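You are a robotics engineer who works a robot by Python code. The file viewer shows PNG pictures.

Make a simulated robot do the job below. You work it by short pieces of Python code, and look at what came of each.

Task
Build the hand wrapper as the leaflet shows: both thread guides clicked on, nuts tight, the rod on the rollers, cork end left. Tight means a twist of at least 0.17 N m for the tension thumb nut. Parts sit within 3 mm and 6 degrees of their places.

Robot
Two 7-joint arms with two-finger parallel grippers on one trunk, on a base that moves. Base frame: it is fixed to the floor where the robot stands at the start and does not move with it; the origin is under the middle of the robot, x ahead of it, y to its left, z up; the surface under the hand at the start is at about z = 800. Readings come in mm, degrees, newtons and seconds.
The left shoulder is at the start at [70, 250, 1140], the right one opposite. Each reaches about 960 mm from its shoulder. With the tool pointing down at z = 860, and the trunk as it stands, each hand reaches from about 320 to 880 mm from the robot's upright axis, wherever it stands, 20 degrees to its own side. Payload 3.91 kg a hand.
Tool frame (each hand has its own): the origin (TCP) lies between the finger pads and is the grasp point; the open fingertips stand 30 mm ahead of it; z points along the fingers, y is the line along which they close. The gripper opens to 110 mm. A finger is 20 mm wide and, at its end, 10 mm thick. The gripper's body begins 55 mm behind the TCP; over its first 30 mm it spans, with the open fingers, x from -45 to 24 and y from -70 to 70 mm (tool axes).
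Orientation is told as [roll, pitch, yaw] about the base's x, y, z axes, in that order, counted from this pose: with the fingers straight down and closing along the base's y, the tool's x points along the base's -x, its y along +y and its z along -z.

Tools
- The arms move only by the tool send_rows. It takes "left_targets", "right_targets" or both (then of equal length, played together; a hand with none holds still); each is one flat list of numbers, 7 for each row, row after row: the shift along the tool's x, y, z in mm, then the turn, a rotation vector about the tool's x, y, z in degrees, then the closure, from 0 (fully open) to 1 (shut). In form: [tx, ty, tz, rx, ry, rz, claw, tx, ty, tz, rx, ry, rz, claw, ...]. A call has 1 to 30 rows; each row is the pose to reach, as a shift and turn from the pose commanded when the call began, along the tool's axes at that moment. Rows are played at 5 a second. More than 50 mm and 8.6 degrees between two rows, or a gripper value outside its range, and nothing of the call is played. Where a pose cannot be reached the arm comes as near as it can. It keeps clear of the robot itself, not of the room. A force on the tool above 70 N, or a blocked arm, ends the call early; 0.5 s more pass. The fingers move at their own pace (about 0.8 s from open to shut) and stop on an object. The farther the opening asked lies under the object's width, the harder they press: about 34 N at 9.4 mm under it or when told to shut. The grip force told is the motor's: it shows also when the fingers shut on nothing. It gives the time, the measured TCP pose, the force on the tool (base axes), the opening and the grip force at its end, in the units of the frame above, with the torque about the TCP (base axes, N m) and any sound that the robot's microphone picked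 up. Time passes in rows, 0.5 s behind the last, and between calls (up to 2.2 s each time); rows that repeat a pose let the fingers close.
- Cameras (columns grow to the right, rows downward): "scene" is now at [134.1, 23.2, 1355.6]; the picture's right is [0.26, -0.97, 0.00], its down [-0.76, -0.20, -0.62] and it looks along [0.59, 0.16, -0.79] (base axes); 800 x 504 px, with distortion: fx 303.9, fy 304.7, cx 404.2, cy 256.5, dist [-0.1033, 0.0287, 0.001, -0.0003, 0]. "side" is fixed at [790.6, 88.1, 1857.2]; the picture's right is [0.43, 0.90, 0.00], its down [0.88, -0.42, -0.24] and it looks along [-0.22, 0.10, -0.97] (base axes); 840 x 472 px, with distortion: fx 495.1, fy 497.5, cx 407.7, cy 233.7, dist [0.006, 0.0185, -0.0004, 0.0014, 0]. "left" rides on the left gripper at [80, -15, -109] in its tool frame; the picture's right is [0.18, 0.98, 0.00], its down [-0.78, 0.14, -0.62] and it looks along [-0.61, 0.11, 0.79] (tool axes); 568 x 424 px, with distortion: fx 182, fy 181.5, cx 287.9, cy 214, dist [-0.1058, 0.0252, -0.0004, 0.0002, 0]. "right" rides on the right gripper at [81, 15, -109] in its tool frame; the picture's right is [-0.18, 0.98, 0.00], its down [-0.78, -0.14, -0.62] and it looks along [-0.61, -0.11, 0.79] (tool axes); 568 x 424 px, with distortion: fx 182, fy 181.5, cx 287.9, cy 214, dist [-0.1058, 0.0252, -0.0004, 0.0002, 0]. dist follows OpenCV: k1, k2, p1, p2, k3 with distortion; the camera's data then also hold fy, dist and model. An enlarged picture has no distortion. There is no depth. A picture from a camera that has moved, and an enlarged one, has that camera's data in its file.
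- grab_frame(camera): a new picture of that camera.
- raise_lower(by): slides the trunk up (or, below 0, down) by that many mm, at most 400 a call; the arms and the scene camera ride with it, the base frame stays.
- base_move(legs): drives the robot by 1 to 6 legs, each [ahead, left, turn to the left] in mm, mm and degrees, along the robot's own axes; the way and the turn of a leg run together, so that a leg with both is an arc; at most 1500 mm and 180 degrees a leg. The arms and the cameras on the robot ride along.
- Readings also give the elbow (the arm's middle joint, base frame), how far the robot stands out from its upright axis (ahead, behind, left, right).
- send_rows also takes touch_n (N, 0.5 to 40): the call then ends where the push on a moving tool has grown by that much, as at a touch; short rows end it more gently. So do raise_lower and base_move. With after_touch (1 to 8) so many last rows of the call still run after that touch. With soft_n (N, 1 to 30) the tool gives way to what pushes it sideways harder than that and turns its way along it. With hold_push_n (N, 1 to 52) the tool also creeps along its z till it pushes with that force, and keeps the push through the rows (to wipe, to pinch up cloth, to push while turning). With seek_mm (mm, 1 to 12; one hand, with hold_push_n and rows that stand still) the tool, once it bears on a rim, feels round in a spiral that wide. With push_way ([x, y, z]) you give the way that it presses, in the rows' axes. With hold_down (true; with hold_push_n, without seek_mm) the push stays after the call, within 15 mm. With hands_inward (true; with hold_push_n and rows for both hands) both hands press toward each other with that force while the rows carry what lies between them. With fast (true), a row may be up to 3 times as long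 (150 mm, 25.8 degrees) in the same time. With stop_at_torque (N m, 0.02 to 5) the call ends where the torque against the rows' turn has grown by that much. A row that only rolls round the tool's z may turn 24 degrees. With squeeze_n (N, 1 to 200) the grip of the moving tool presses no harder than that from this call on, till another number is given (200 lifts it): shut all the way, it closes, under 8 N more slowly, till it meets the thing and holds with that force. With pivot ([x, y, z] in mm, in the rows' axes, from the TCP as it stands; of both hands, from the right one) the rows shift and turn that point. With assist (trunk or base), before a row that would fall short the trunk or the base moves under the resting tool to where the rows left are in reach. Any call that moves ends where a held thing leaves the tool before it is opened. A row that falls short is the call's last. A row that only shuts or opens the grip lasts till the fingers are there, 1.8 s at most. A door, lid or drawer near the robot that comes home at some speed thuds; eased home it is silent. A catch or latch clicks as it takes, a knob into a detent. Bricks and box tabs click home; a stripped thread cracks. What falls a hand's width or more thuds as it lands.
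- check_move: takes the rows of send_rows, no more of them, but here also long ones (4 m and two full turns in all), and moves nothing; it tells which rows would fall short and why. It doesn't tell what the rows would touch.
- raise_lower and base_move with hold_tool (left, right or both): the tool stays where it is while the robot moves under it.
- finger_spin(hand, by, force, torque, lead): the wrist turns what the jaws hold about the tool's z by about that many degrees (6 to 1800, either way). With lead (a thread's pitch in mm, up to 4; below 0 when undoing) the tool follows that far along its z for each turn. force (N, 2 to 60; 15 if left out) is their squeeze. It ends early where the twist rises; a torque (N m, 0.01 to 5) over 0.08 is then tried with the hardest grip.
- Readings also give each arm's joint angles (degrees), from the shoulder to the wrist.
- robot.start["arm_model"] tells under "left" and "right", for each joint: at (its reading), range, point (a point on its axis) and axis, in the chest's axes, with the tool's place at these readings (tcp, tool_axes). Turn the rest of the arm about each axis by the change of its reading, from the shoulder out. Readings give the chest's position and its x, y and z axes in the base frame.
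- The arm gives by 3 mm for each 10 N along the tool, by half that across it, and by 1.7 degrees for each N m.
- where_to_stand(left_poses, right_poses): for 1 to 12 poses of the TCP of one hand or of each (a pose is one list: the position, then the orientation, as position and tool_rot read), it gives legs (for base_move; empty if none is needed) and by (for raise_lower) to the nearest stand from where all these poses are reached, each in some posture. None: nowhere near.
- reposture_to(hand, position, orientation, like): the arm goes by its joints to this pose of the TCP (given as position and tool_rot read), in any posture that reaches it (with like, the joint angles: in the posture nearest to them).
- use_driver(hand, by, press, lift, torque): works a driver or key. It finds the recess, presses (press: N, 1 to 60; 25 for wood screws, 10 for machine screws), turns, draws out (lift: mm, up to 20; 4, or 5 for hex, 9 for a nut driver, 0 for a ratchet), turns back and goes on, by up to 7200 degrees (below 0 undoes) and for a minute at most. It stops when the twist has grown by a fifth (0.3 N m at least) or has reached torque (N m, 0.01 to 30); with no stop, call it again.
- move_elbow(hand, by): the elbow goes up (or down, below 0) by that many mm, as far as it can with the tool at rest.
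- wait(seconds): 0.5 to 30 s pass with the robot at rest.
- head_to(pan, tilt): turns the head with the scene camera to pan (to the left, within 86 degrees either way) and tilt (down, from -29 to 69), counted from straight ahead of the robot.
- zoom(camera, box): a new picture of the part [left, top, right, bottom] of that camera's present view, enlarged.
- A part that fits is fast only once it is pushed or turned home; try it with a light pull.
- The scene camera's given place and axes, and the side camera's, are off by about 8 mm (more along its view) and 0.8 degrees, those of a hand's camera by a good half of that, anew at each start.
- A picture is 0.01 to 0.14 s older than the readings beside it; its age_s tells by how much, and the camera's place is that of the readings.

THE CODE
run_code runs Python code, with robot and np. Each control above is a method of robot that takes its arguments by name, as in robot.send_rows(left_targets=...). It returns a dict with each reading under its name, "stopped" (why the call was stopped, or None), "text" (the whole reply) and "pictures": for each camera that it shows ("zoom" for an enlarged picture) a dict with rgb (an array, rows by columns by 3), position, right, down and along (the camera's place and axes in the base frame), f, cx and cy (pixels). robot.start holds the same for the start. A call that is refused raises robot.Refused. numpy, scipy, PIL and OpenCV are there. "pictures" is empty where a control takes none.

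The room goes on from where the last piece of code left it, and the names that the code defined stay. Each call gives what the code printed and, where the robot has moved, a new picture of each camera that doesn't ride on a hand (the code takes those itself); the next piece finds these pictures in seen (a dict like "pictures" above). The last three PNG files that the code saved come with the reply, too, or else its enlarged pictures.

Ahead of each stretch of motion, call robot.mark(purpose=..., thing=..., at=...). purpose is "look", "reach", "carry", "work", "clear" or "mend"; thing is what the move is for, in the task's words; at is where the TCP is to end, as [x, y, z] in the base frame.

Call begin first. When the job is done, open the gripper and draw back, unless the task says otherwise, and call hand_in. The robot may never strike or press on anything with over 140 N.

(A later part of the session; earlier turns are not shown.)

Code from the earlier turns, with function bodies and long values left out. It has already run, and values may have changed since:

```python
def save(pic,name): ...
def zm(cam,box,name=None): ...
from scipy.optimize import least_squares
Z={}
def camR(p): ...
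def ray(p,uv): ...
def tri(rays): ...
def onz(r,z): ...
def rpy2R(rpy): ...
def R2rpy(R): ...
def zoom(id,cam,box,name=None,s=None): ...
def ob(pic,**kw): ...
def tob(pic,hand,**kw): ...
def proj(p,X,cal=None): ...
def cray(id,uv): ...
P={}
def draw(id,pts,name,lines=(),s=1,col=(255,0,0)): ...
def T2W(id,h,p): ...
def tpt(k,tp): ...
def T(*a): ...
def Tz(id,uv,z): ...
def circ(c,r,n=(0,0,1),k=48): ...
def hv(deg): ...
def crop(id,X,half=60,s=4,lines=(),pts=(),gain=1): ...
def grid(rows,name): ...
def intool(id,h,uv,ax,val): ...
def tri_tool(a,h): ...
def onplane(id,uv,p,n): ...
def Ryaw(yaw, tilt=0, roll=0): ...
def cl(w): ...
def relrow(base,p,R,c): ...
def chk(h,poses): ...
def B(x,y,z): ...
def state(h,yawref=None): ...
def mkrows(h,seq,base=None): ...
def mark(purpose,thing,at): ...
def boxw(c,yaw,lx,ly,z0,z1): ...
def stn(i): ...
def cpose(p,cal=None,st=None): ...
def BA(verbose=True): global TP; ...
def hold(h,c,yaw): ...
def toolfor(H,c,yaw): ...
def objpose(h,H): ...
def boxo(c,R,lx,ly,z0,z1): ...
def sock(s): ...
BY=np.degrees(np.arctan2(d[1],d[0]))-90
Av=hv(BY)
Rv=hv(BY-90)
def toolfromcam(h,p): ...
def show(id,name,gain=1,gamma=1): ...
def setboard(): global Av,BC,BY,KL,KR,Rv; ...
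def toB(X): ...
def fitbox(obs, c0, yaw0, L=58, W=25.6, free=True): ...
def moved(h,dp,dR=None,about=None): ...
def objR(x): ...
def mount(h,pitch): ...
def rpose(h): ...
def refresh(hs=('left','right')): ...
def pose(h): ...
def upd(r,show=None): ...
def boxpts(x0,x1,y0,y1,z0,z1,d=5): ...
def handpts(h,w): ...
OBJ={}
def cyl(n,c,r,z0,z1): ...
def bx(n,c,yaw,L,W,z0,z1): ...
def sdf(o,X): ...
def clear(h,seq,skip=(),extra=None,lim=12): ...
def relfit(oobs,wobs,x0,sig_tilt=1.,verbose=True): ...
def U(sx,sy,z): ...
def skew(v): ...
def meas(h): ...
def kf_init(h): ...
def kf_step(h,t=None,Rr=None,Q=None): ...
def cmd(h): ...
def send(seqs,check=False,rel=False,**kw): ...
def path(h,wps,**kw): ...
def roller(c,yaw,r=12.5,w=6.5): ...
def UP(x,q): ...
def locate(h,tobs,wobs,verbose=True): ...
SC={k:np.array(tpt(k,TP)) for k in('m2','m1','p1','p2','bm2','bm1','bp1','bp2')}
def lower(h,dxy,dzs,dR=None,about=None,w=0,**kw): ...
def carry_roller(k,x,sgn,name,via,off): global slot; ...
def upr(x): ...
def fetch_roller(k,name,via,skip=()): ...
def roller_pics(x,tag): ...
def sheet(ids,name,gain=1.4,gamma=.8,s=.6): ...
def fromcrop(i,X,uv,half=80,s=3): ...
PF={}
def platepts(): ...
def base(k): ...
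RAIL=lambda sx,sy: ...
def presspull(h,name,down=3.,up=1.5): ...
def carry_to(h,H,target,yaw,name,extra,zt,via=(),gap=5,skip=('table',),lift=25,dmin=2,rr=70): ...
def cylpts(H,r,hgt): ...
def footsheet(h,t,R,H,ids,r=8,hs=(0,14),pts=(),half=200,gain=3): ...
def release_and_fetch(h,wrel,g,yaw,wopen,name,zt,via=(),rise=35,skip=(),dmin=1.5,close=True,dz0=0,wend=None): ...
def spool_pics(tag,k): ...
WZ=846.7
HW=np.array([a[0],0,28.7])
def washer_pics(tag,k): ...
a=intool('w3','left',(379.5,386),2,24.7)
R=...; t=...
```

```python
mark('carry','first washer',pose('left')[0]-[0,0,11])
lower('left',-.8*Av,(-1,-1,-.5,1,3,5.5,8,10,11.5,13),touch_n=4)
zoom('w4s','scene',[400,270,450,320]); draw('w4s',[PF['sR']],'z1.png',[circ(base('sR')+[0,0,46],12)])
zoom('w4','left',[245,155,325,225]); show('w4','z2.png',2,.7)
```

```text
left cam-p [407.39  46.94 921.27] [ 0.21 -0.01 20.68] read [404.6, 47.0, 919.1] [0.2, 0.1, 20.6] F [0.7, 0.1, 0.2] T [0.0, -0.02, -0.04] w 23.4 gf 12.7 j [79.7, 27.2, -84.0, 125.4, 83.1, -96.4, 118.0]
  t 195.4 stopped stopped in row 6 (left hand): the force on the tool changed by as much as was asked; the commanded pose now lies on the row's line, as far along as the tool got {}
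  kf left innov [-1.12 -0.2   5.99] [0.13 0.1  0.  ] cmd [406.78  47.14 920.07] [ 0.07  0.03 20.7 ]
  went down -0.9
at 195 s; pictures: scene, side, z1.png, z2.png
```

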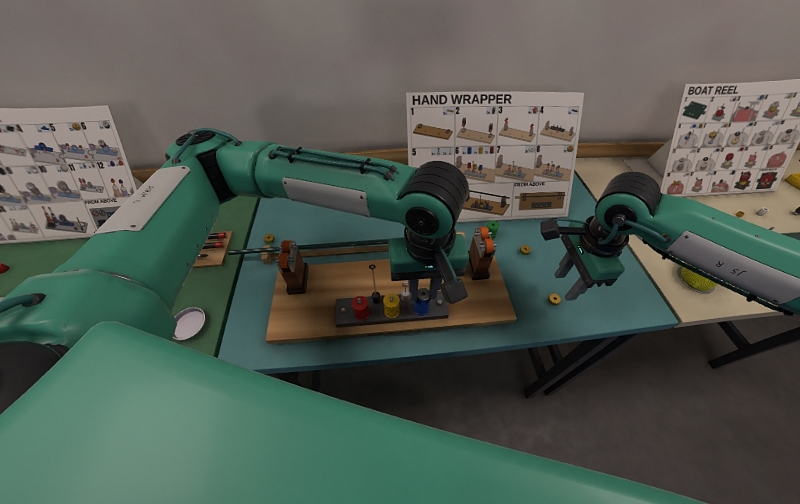

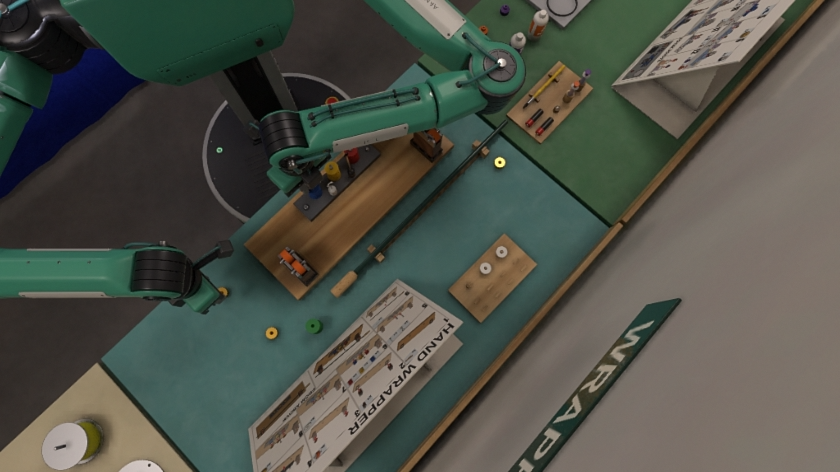

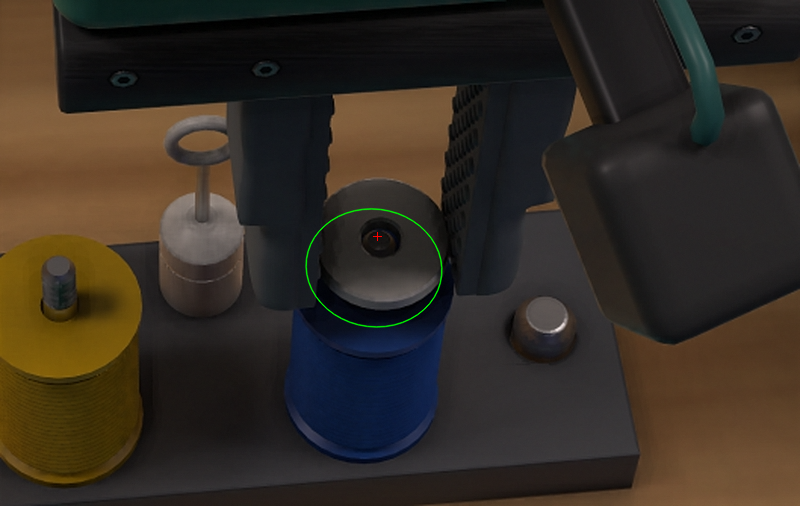

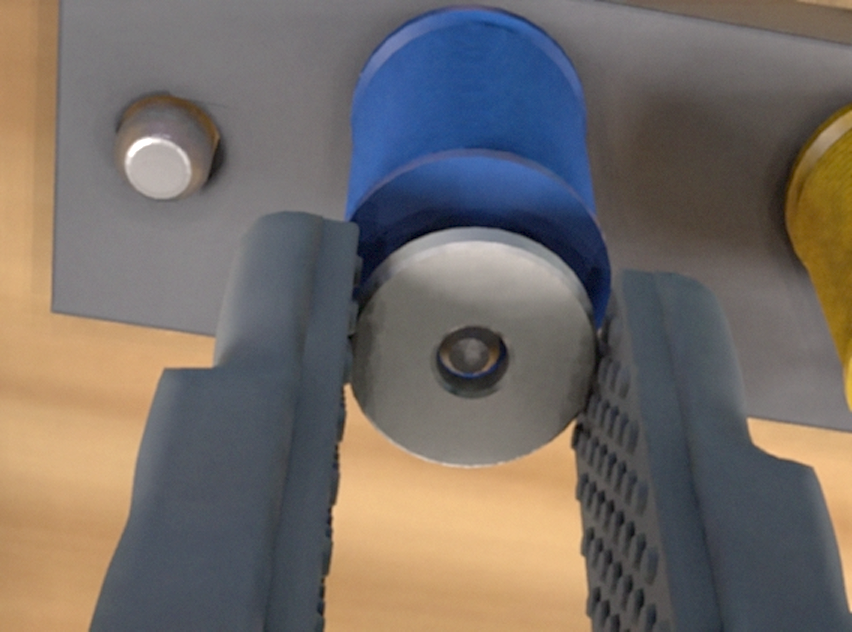

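```python
zoom('w5d','side',[275,142,345,209]); show('w5d','z1.png',1.6,.7)
zoom('w5','left',[268,178,304,208]); show('w5','z2.png',2.5,.7)
zoom('w5s','scene',[412,283,434,303]); show('w5s','z3.png',3,.7)
```

```text
at 195 s; pictures: z1.png, z2.png, z3.png
```

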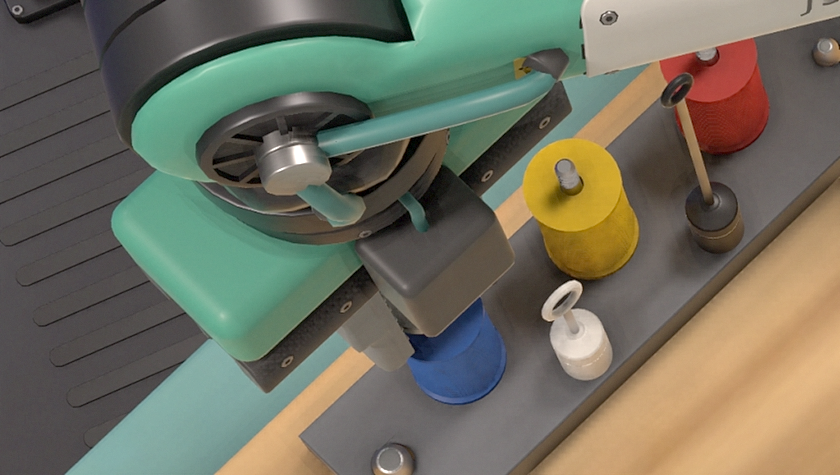

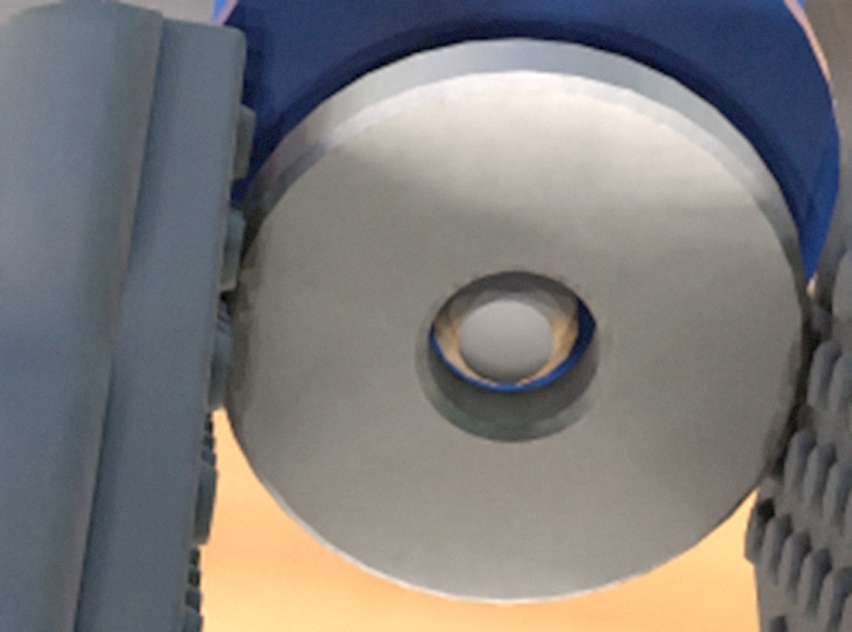

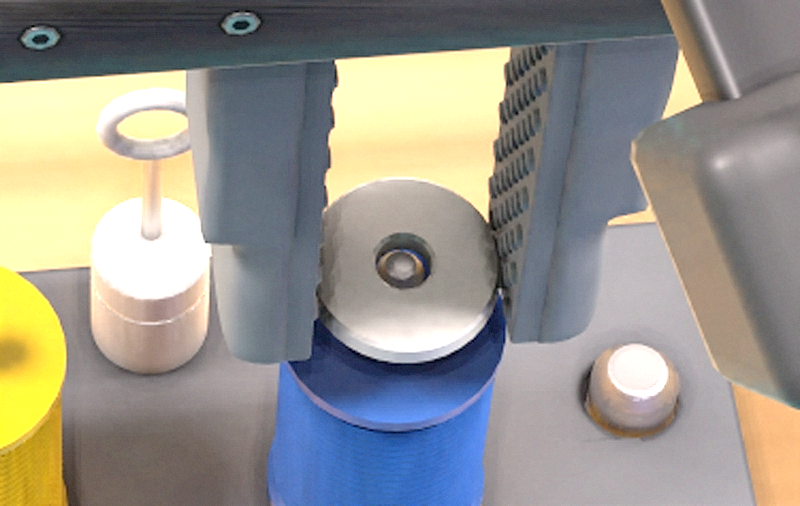

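```python
sh=-.55*Av+.15*Rv
t,R=locate('left',[('w4s',SC['p2'],(123,78)),('w4s',SC['p1'],(265,69)),('w4s',SC['m2'],(747,34)),
 ('w5d',SC['bp2'],(545,123)),('w5d',SC['bp1'],(487,176)),('w5d',SC['bm1'],(346,306)),('w5d',SC['bm2'],(287,361))],
 [('w4',PF['pinR'],(158,168)),('w4s',PF['pinR'],(547,314)),('w5d',PF['pinR'],(389,458)),('w5d',PF['pinL'],(826,46))])
print('washer top centre',toB(t+R@(HW-[0,0,4])))
# fit the washer's top rim and the stud tip in the hand picture
tc,Rc=pose('left')
rim=[(530,71),(228,360),(805,330),(510,602),(330,140),(720,135),(300,520),(750,510)]
def res(x):
    n=np.array([np.sin(np.radians(x[3])),0,np.cos(np.radians(x[3]))]); c=np.array([x[0],x[1],24.7]); o=[]
    for uv in rim:
        oo,d=cray('w5',uv); oo=(oo-tc)@Rc; d=d@Rc; q=oo+d*((c-oo)@n)/(d@n); o.append(np.linalg.norm(q-c)-x[2])
    return o
s=least_squares(res,[0,0,12,-8]); print('centre,r,tilt',s.x,s.fun)
zs=t[2]-894.5; print('stud tip in tool',zs,intool('w5','left',(506,340),2,zs),'hole top',intool('w5','left',(508,354),2,24.7))
```

```text
true tool [ 55.9  -52.56 920.78] delta [-0.97  0.98 -0.49 -0.08  0.03 -0.1 ] sd [0.22 0.15 0.41] res [ 1.  1.  0. -0. -1. -0. -1. -0. -1. -0. -0.  0.  0.  0. -0. -0. -0. -0.  1.  1. -0. -0.]
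washer top centre [ 55.84 -52.79 896.08]
centre,r,tilt [ 0.15  0.63 11.73 -7.2 ] [-0.01  0.03 -0.29 -0.19 -0.07  0.16  0.08  0.28]
stud tip in tool 26.28137821123846 [-0.5   0.16 26.28] hole top [-0.18  0.18 24.7 ]
at 195 s; pictures: none, as the robot has not moved
```

```python
p,R=pose('left'); mark('carry','first washer',p)
send({'left':[(p,R,30)]},rel=True)
zoom('w4s','scene',[400,270,450,320]); draw('w4s',[PF['sR']+sh],'z1.png',[circ(base('sR')+sh+[0,0,46],12)])
zoom('w4','left',[245,155,325,225]); show('w4','z2.png',2,.7)
zoom('w5d','side',[295,170,335,205]); draw('w5d',[],'z3.png',[circ(base('sR')+sh+[0,0,46],12)])
```

```text
left cam-p [407.94  46.86 919.75] [ 0.32  0.16 20.63] read [406.2, 47.2, 919.3] [0.3, 0.2, 20.6] F [-0.2, 0.0, 0.1] T [0.01, -0.01, 0.0] w 29.7 gf 0.0 j [79.7, 27.1, -84.0, 125.2, 83.3, -96.5, 117.9]
  t 196.5 stopped None {'left_mean force': [0.12, -0.17, -0.07], 'right_mean force': [0.1, -0.03, -0.02]}
  kf left innov [ 0.32 -0.11 -0.57] [ 0.15  0.24 -0.08] cmd [406.83  47.13 919.78] [ 0.09  0.04 20.7 ]
at 197 s; pictures: scene, side, z1.png, z2.png, z3.png
```

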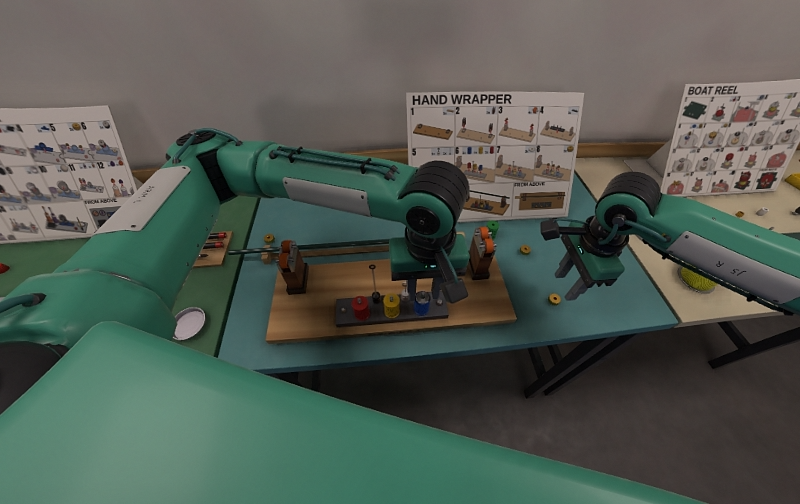

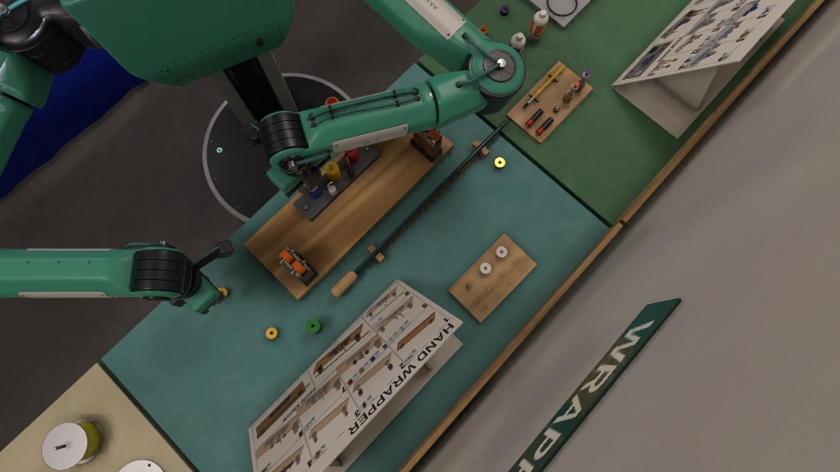

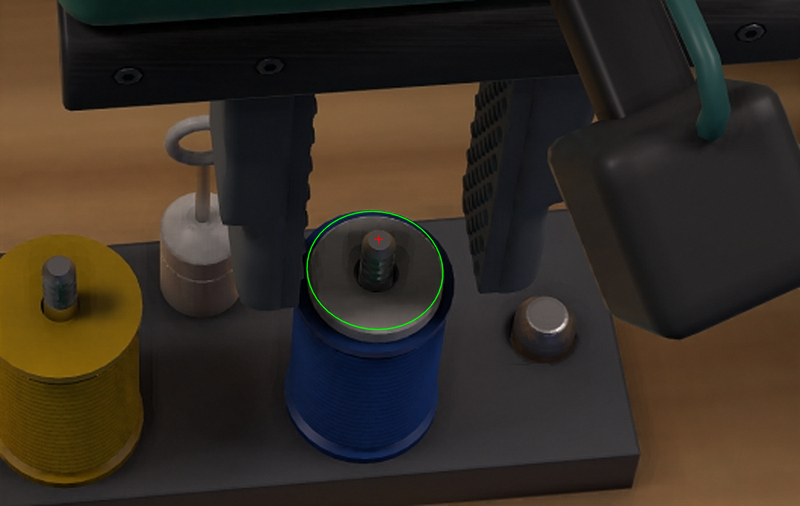

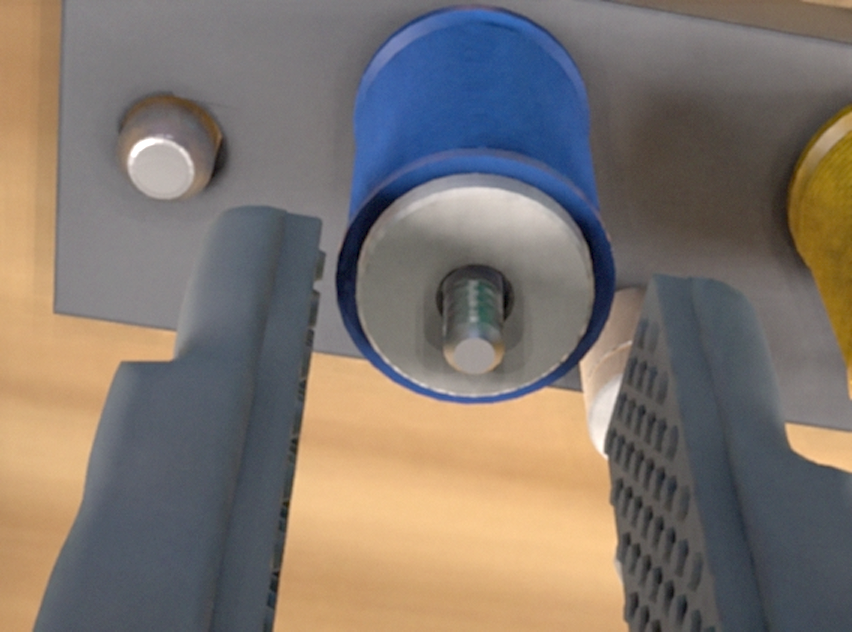

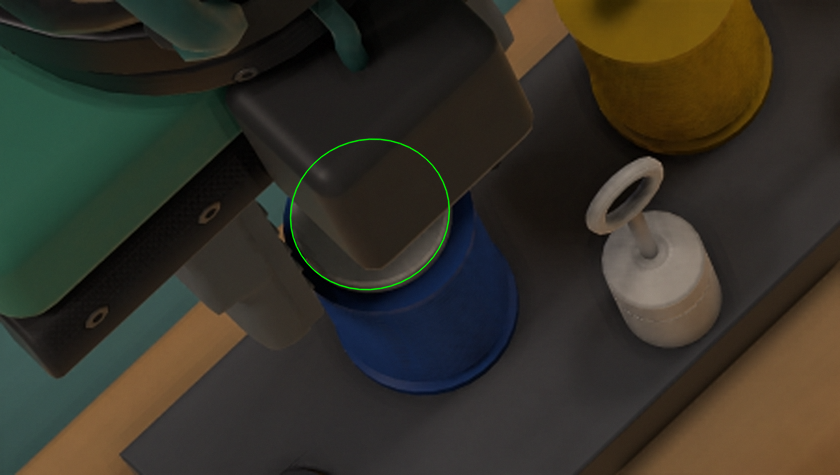

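```python
OBJ['blueP']=cyl([407.4,47.8],14.5,838,884.5) if False else OBJ['blueP']
g=np.array([P['w2'][0],P['w2'][1],WZ-.4])
ok=release_and_fetch('left',30,g,BY,36,'white washer',1012,via=[B(-45,150,1000)],rise=80,skip=('w2','tray','table'),close=False,wend=33)
print(ok)
zoom('w2a','left',[215,130,355,240],'z1.png')
draw('w2a',[P['w2']],'z1.png',[circ(P['w2'],12)])
```

```text
22 rows; near: {'w1': (12.0, 20), 'st2': (11.0, 0), 'gwr': (15.6, 0), 'blueP': (9.6, 0), 'yellowP': (19.8, 0)}
22 rows: every row is in reach
left cam-p [707.41 308.1  846.76] [-0.21 -0.01 20.76] read [706.1, 307.8, 847.1] [-0.4, 0.0, 20.7] F [-0.9, 0.4, 0.5] T [0.0, -0.02, 0.03] w 33.3 gf 0.1 j [77.9, 40.2, -84.1, 73.4, 81.7, -85.1, 53.7]
  t 202.4 stopped None {}
  kf left innov [-0.79 -0.33  0.48] [-0.28 -0.08 -0.02] cmd [707.56 308.17 846.45] [-0.02 -0.   20.71]
True
at 202 s; pictures: scene, side, z1.png
```

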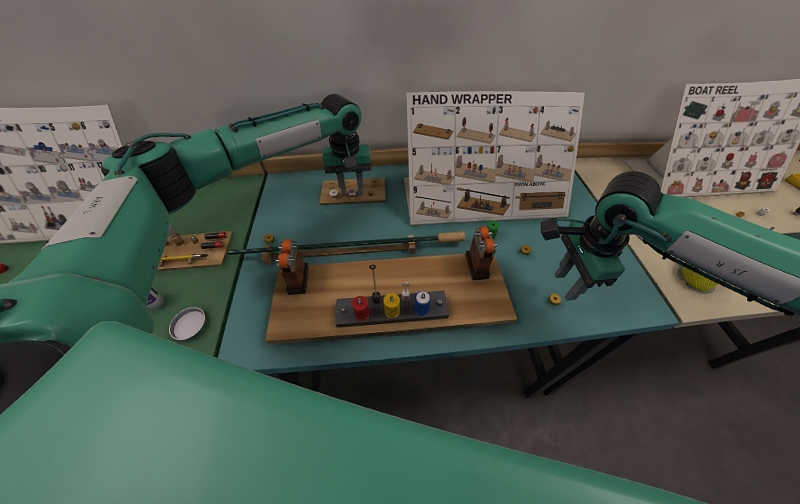

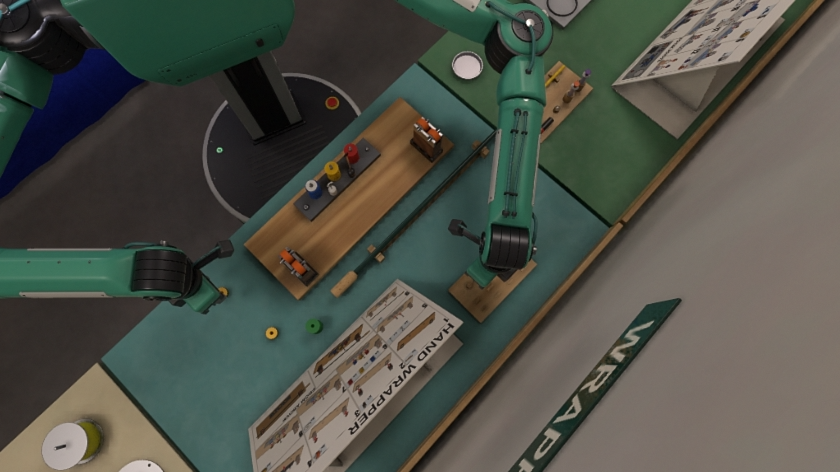

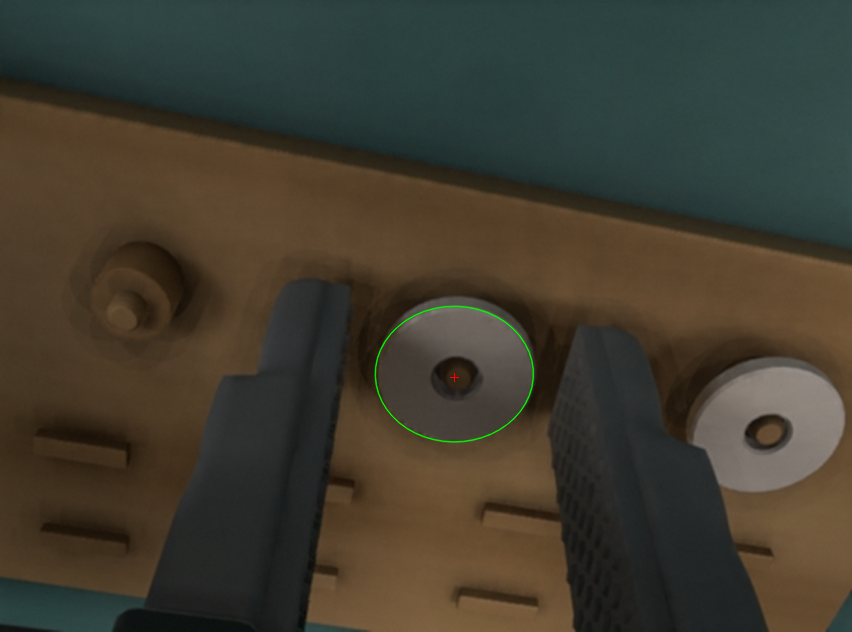

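```python
p,R=cmd('left'); send({'left':[(p,R,0)]},squeeze_n=15)
zoom('w2b','left',[235,150,335,230],'z1.png')
t,R=pose('left'); c=t+R@np.array([0,0,24.7])
draw('w2b',[c],'z1.png',[circ(c,12),circ(c,3.5)])
print(proj(Z['w2b'],c))
```

```text
left cam-p [708.45 308.07 848.48] [-0.16  0.13 20.75] read [706.5, 307.4, 846.4] [-0.3, 0.1, 20.7] F [1.0, 0.5, -0.2] T [0.02, 0.03, 0.02] w 23.5 gf 12.1 j [78.0, 40.1, -84.1, 73.1, 81.8, -85.3, 53.6]
  t 203.3 stopped None {'left_mean force': [0.0, 0.01, 0.24], 'right_mean force': [-0.06, 0.04, 0.14]}
  kf left innov [-0.24 -0.51  1.05] [-0.27 -0.01 -0.02] cmd [707.55 308.08 846.72] [-0.04 -0.01 20.71]
[463.58 355.35]
at 203 s; pictures: scene, side, z1.png
```

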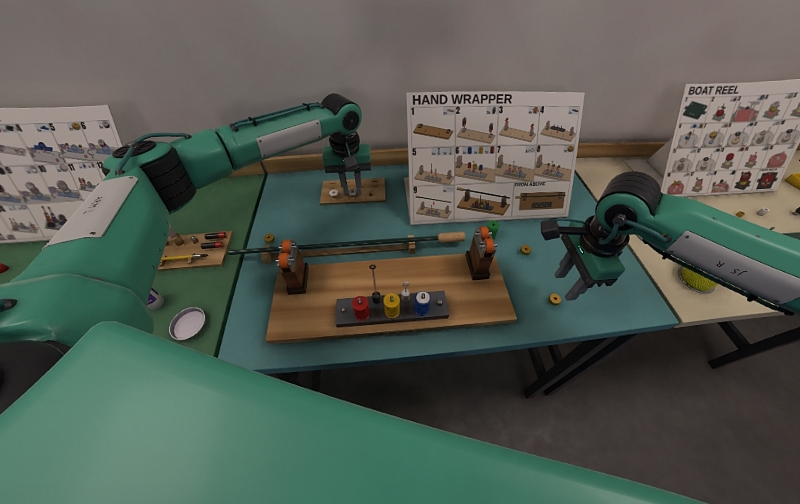

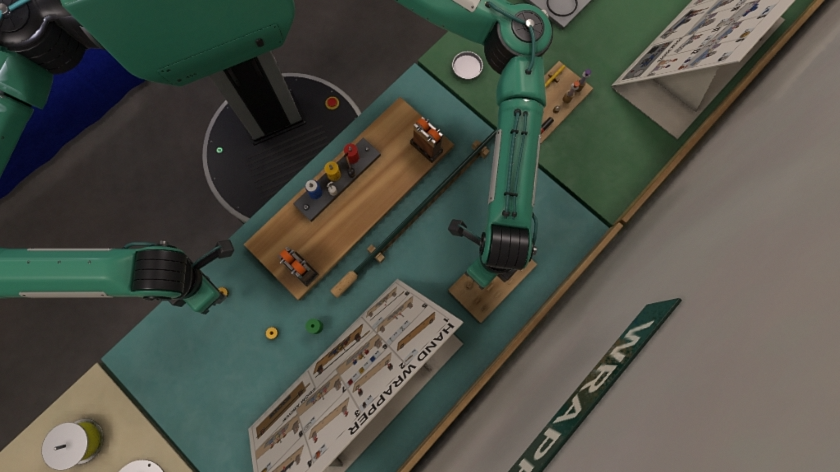

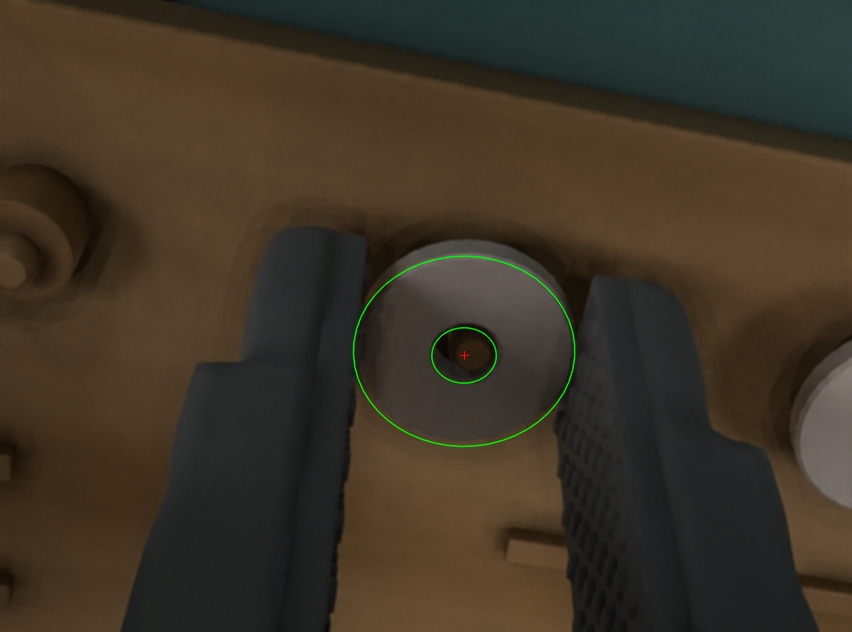

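```python
x=intool('w2b','left',(464,351),2,24.7); print(x)
HW=np.array([x[0],0,28.7])
del OBJ['w2']
for k in('sL','sM','sR','gL','gR','ringB','ringW','c_fl','c_fr','c_nl','c_nr'): PF[k]=PF[k]+sh
ok=carry_to('left',HW,PF['sM'],BY,'white washer',cylpts(HW,12,4),1008,gap=4,skip=('table','tray'),lift=20)
if ok: washer_pics('w2c','sM')
```

```text
[ 0.55 -0.05 24.7 ]
18 rows; near: {'st1': (3.7, 17), 'gbs': (19.8, 17), 'gbr': (16.6, 13), 'gwr': (18.6, 17), 'yellowP': (17.0, 17)}
18 rows: every row is in reach
left cam-p [386.62 101.04 928.32] [-0.13  0.04 20.7 ] read [385.5, 100.4, 927.9] [-0.2, 0.2, 20.7] F [-0.7, 0.8, -0.2] T [0.01, 0.01, 0.02] w 23.2 gf 12.5 j [82.8, 36.3, -85.4, 132.9, 85.8, -93.9, 116.9]
  t 207.2 stopped None {}
  kf left innov [-1.21 -0.2   1.01] [-0.21  0.04 -0.04] cmd [387.22 100.8  927.42] [-0.01  0.01 20.7 ]
part at [ -0.73 -52.87 899.62] target [ -0.3  -52.23 894.46]
at 207 s; pictures: scene, side, z1.png, z2.png, z3.png
```

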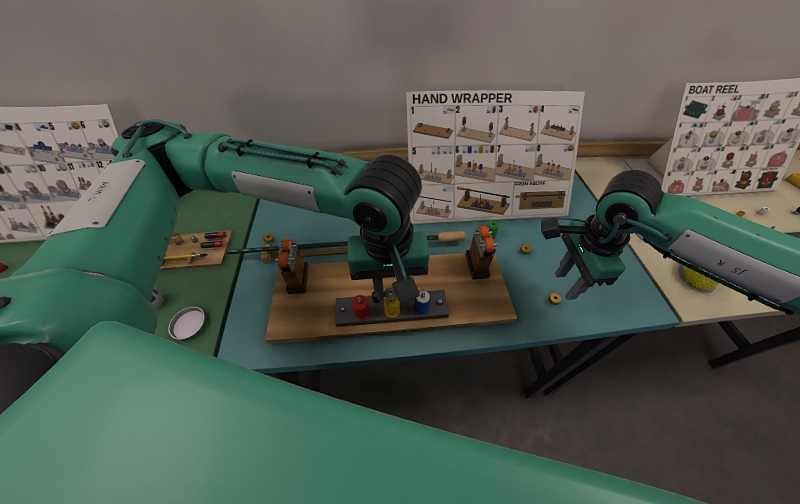

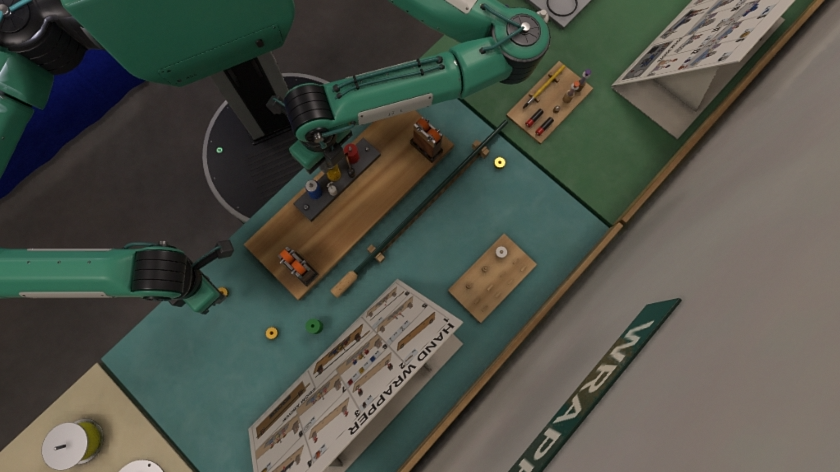

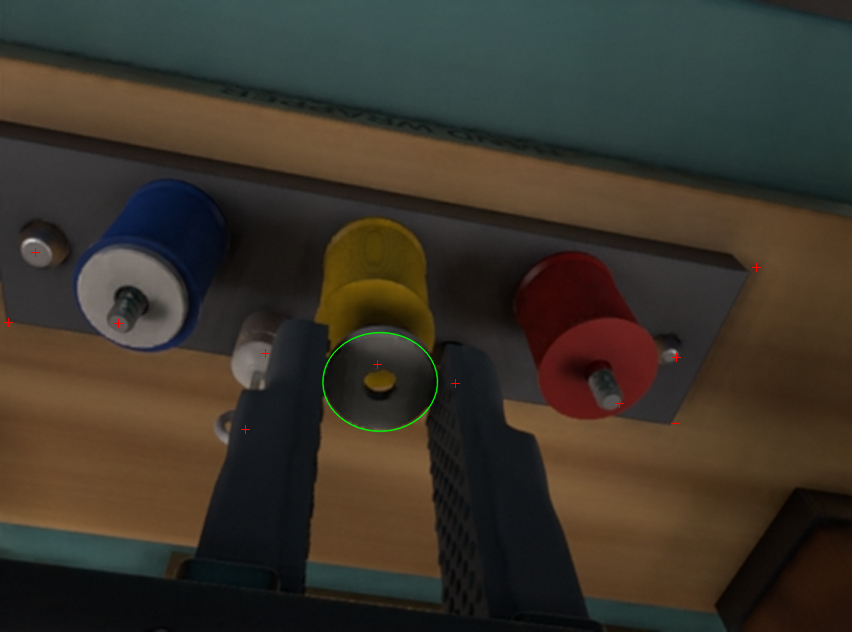

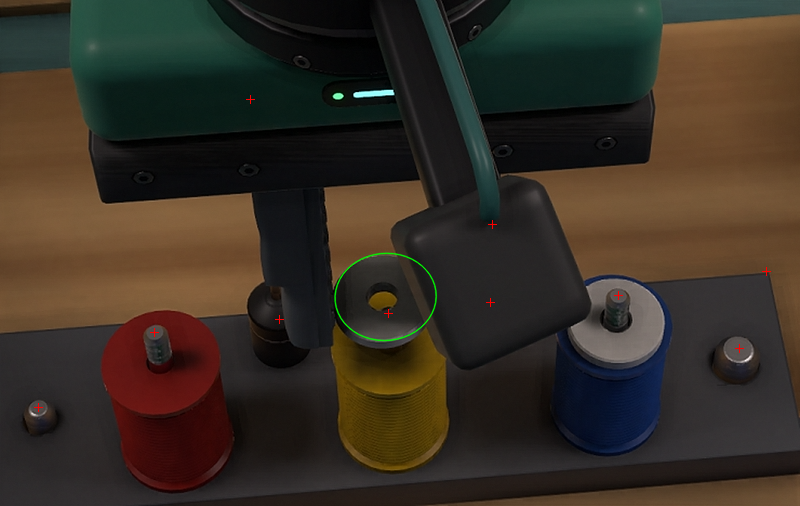

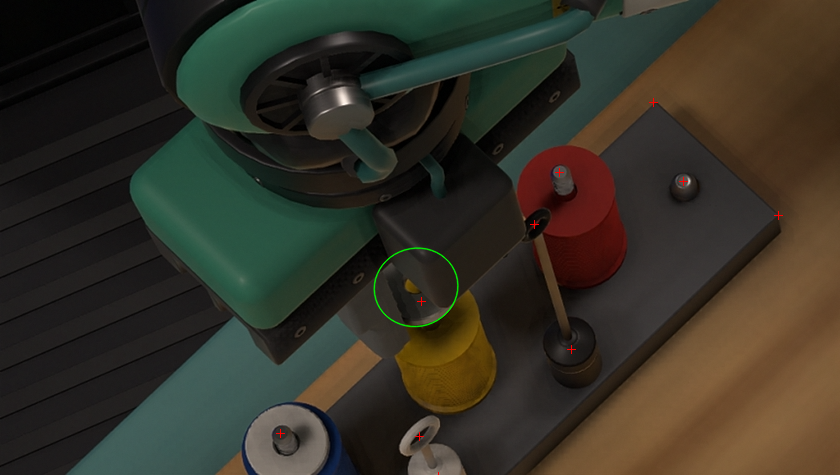

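```python
print(SC)
wob=[('w2c',PF['sR'],(119,324)),('w2c',PF['sL'],(610,401)),('w2c',PF['pinL'],(669,355)),('w2c',PF['pinR'],(35,253)),('w2c',PF['c_nl'],(749,270)),('w2c',PF['c_fl'],(671,422))]
sob=[('w2cs',PF['sL'],(155,332)),('w2cs',PF['sR'],(617,295)),('w2cs',PF['pinL'],(38,408)),('w2cs',PF['pinR'],(739,348))]
tob=[('w2cs',SC['p1'],(0,0))]
for k in SC:
    t,R=pose('left'); print(k,proj(Z['w2cs'],t+R@np.array(SC[k])),proj(Z['w2cd'],t+R@np.array(SC[k])))
zoom('w2e','left',[260,175,320,220],'z1.png'); show('w2e','z1.png',1.5,.8)
zoom('w2f','scene',[378,280,408,305],'z2.png'); show('w2f','z2.png',1.5,.8)
```

```text
{'m2': array([ 23.11, -45.72, -64.28]), 'm1': array([ 23.11, -25.08, -64.28]), 'p1': array([ 23.11,  25.08, -64.28]), 'p2': array([ 23.11,  45.72, -64.28]), 'bm2': array([-23.11, -45.72, -64.28]), 'bm1': array([-23.11, -25.08, -64.28]), 'bp1': array([-23.11,  25.08, -64.28]), 'bp2': array([-23.11,  45.72, -64.28])}
m2 [607.02 142.74] [178.17 221.62]
m1 [504.49 150.71] [235.78 168.77]
p1 [252.81 170.27] [373.96  42.02]
p2 [148.18 178.4 ] [430.09  -9.47]
bm2 [578.44 -34.08] [300.   337.27]
bm1 [482.08 -27.08] [357.61 283.55]
bp1 [245.68  -9.93] [495.78 154.7 ]
bp2 [147.47  -2.8 ] [551.89 102.37]
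at 207 s; pictures: z1.png, z2.png
```

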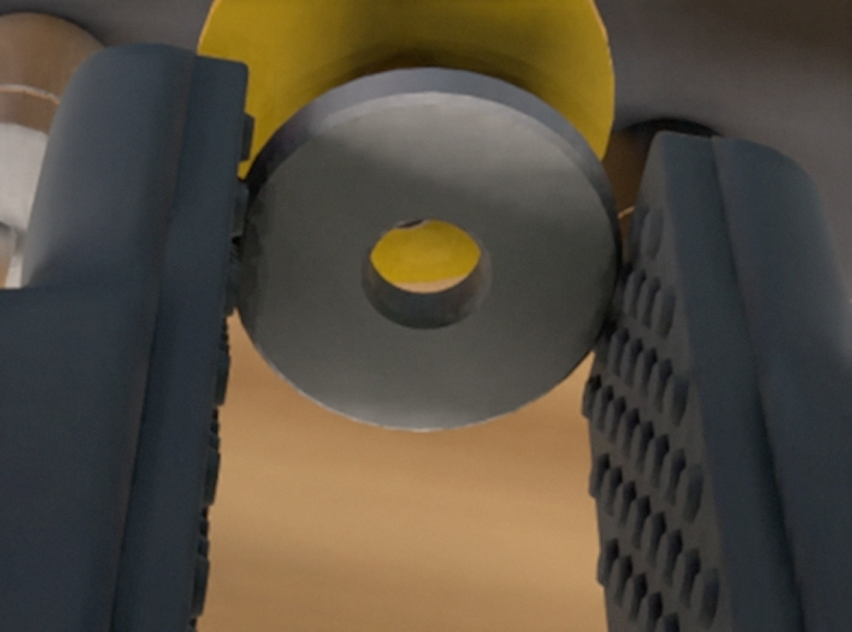

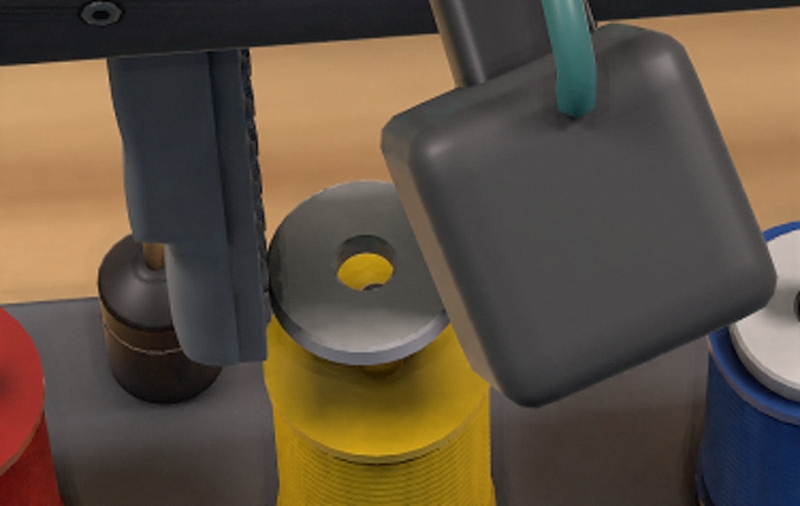

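```python
tob=[('w2cs',SC['m2'],(604,143)),('w2cs',SC['m1'],(503,151)),('w2cs',SC['p1'],(249,170)),('w2cs',SC['p2'],(143,178)),
('w2cd',SC['bm2'],(301,332)),('w2cd',SC['bm1'],(357,278)),('w2cd',SC['bp1'],(498,150)),('w2cd',SC['bp2'],(555,97))]
dob=[('w2cd',PF['sL'],(560,173)),('w2cd',PF['sR'],(281,433)),('w2cd',PF['c_nl'],(656,103)),('w2cd',PF['c_fl'],(780,217))]
t,R=locate('left',tob,wob+sob+dob)
print('washer',toB(t+R@HW),'stud',toB(PF['sM']))
print(intool('w2e','left',(426,272),2,24.7))
```

```text
true tool [ -1.5  -53.36 930.13] delta [-1.23  0.29  1.82 -0.03  0.08 -0.01] sd [0.16 0.14 0.27] res [ 0. -0. -1. -0. -0. -0.  0.  0. -0. -0.  1.  0. -1. -0. -1. -0. -1. -0.  1.  1.  1.  1. -0.  0.  0. -2. -0.  0. -0.  0.  1.  0.  0. -0. -0.  0.  1. -0.  1.
  1. -1.  0. -0. -1.]
washer [ -1.43 -53.97 901.43] stud [ -0.3  -52.23 894.46]
[ 0.31  0.18 24.7 ]
at 207 s; pictures: none, as the robot has not moved
```

```python
HW=np.array([.4,0,28.7])
d=1.1*Rv+1.6*Av
mark('carry','white washer',PF['sM']+[0,0,19])
lower('left',d,[2,4.5,5.5,5.5])
zoom('w2g','left',[260,175,320,220],'z1.png'); show('w2g','z1.png',1.5,.8)
zoom('w2h','scene',[378,280,408,305],'z2.png'); show('w2h','z2.png',1.5,.8)
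```

```text
left cam-p [388.73  99.35 922.15] [-0.18  0.07 20.65] read [387.0, 101.7, 921.6] [-0.2, 0.1, 20.7] F [0.3, 0.3, -0.3] T [0.02, -0.02, -0.02] w 23.2 gf 12.2 j [82.3, 36.2, -85.9, 132.5, 84.9, -93.6, 116.6]
  t 208.1 stopped None {}
  kf left innov [-1.28  0.14  0.05] [-0.23  0.04  0.01] cmd [388.94 100.37 921.94] [-0.03  0.02 20.7 ]
  went down 6.2
at 208 s; pictures: scene, side, z1.png, z2.png
```

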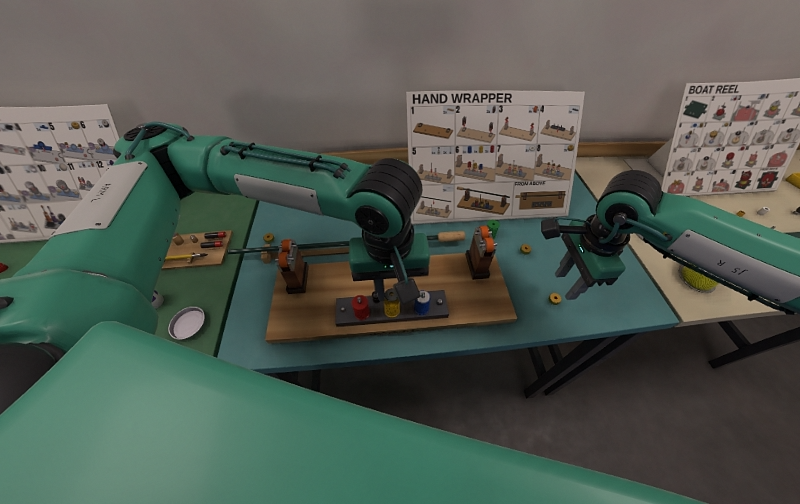

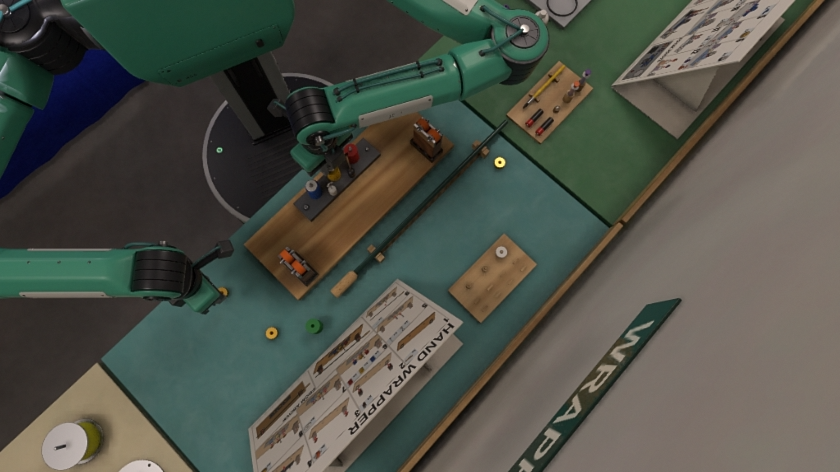

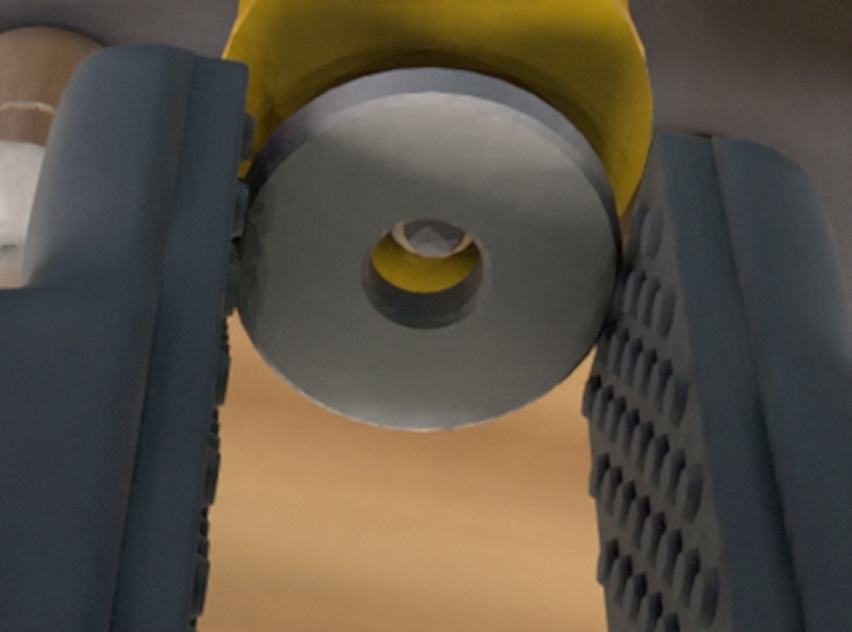

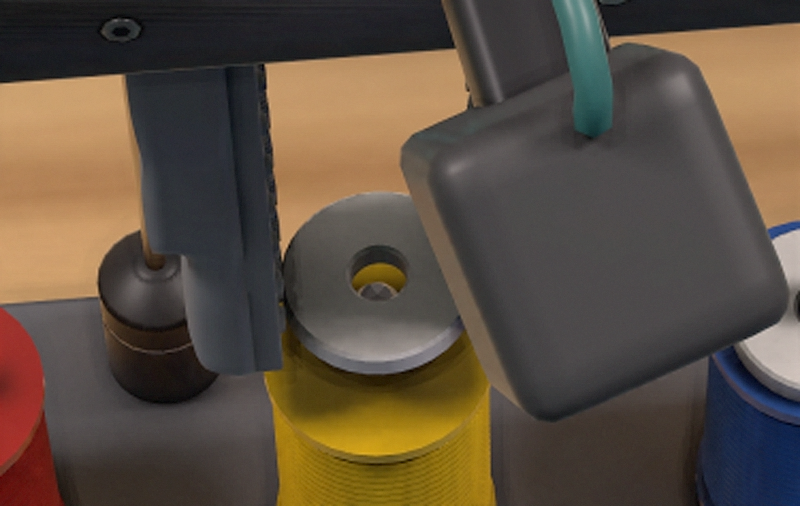

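```python
for z in(29.5,30.2,31): print(intool('w2g','left',(433,222),2,z))
print(intool('w2g','left',(426,272),2,24.7))
for i,uv,z in(('w2h',(377,299),894.5),('w2h',(378,272),900)): print(toB(Tz(i,uv,z)))
```

```text
[ 1.03  0.5  29.5 ]
[ 0.63  0.58 30.2 ]
[ 0.17  0.67 31.  ]
[ 0.31  0.18 24.7 ]
[  0.05 -52.72 894.5 ]
[  0.36 -52.23 900.  ]
at 208 s; pictures: none, as the robot has not moved
```

```python
lower('left',-.15*Rv-.15*Av,[2,4,6,8,10,12],touch_n=2)
zoom('w2i','left',[260,175,320,220],'z1.png'); show('w2i','z1.png',1.5,.8)
zoom('w2j','scene',[378,280,408,310],'z2.png'); show('w2j','z2.png',1.5,.8)
```

```text
left cam-p [390.08 101.38 923.1 ] [-0.26  0.03 20.76] read [387.9, 100.3, 921.4] [-0.2, 0.1, 20.7] F [1.0, -0.7, -0.3] T [0.0, -0.01, 0.0] w 23.2 gf 12.3 j [82.2, 36.4, -85.9, 132.5, 84.9, -93.6, 116.4]
  t 209.1 stopped stopped in row 2 (left hand): the force on the tool changed by as much as was asked; the commanded pose now lies on the row's line, as far along as the tool got {}
  kf left innov [0.1  0.47 4.4 ] [-0.2  -0.01  0.03] cmd [388.76 100.54 922.29] [-0.04  0.02 20.7 ]
  went down -0.9
at 209 s; pictures: scene, side, z1.png, z2.png
```

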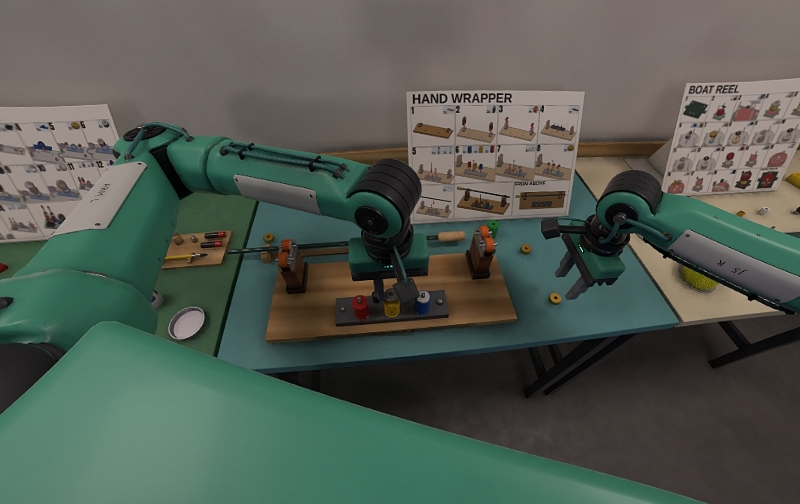

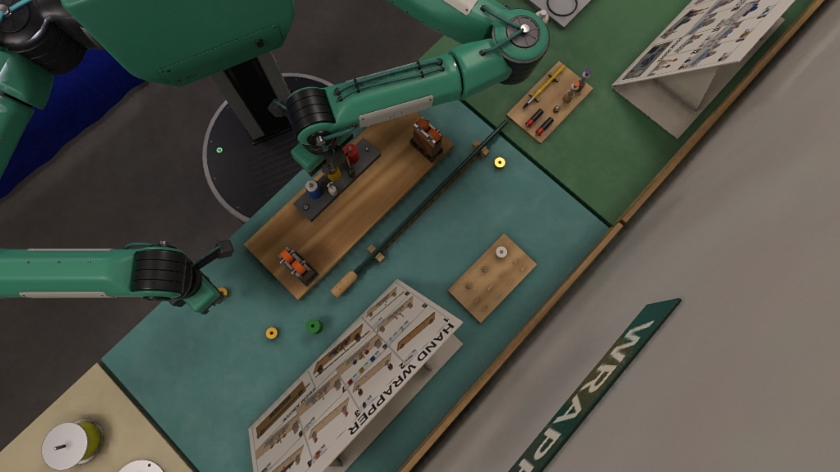

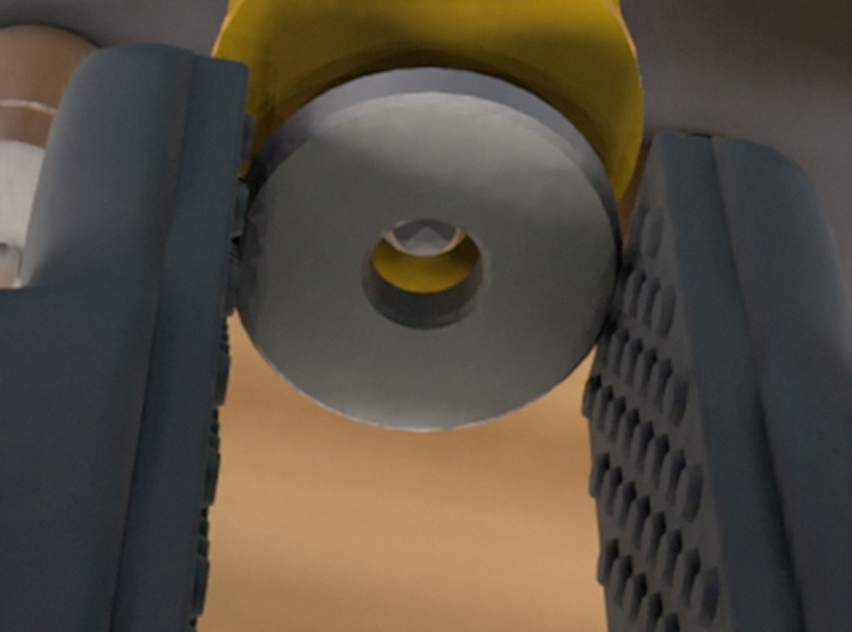

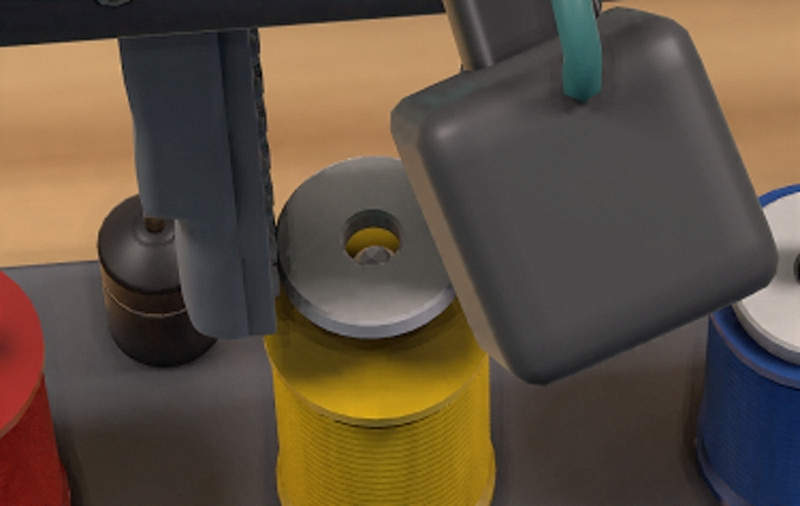

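```python
lower('left',[0,0],[1.5,3,5,7,9,11.5],touch_n=3.5)
zoom('w2i','left',[260,175,320,220],'z1.png'); show('w2i','z1.png',1.5,.8)
zoom('w2j','scene',[378,280,408,310],'z2.png'); show('w2j','z2.png',1.5,.8)
```

```text
left cam-p [388.12 100.38 909.65] [-0.18  0.07 20.66] read [387.9, 100.5, 907.8] [-0.2, 0.1, 20.7] F [0.4, -0.1, 0.5] T [-0.03, 0.01, 0.02] w 23.2 gf 12.8 j [81.0, 36.4, -86.9, 132.4, 82.9, -93.0, 116.3]
  t 210.6 stopped None {}
  kf left innov [-0.8  -0.12 -2.22] [-0.11 -0.01 -0.05] cmd [388.63 100.57 909.69] [-0.05  0.02 20.69]
  went down 13.4
at 211 s; pictures: scene, side, z1.png, z2.png
```

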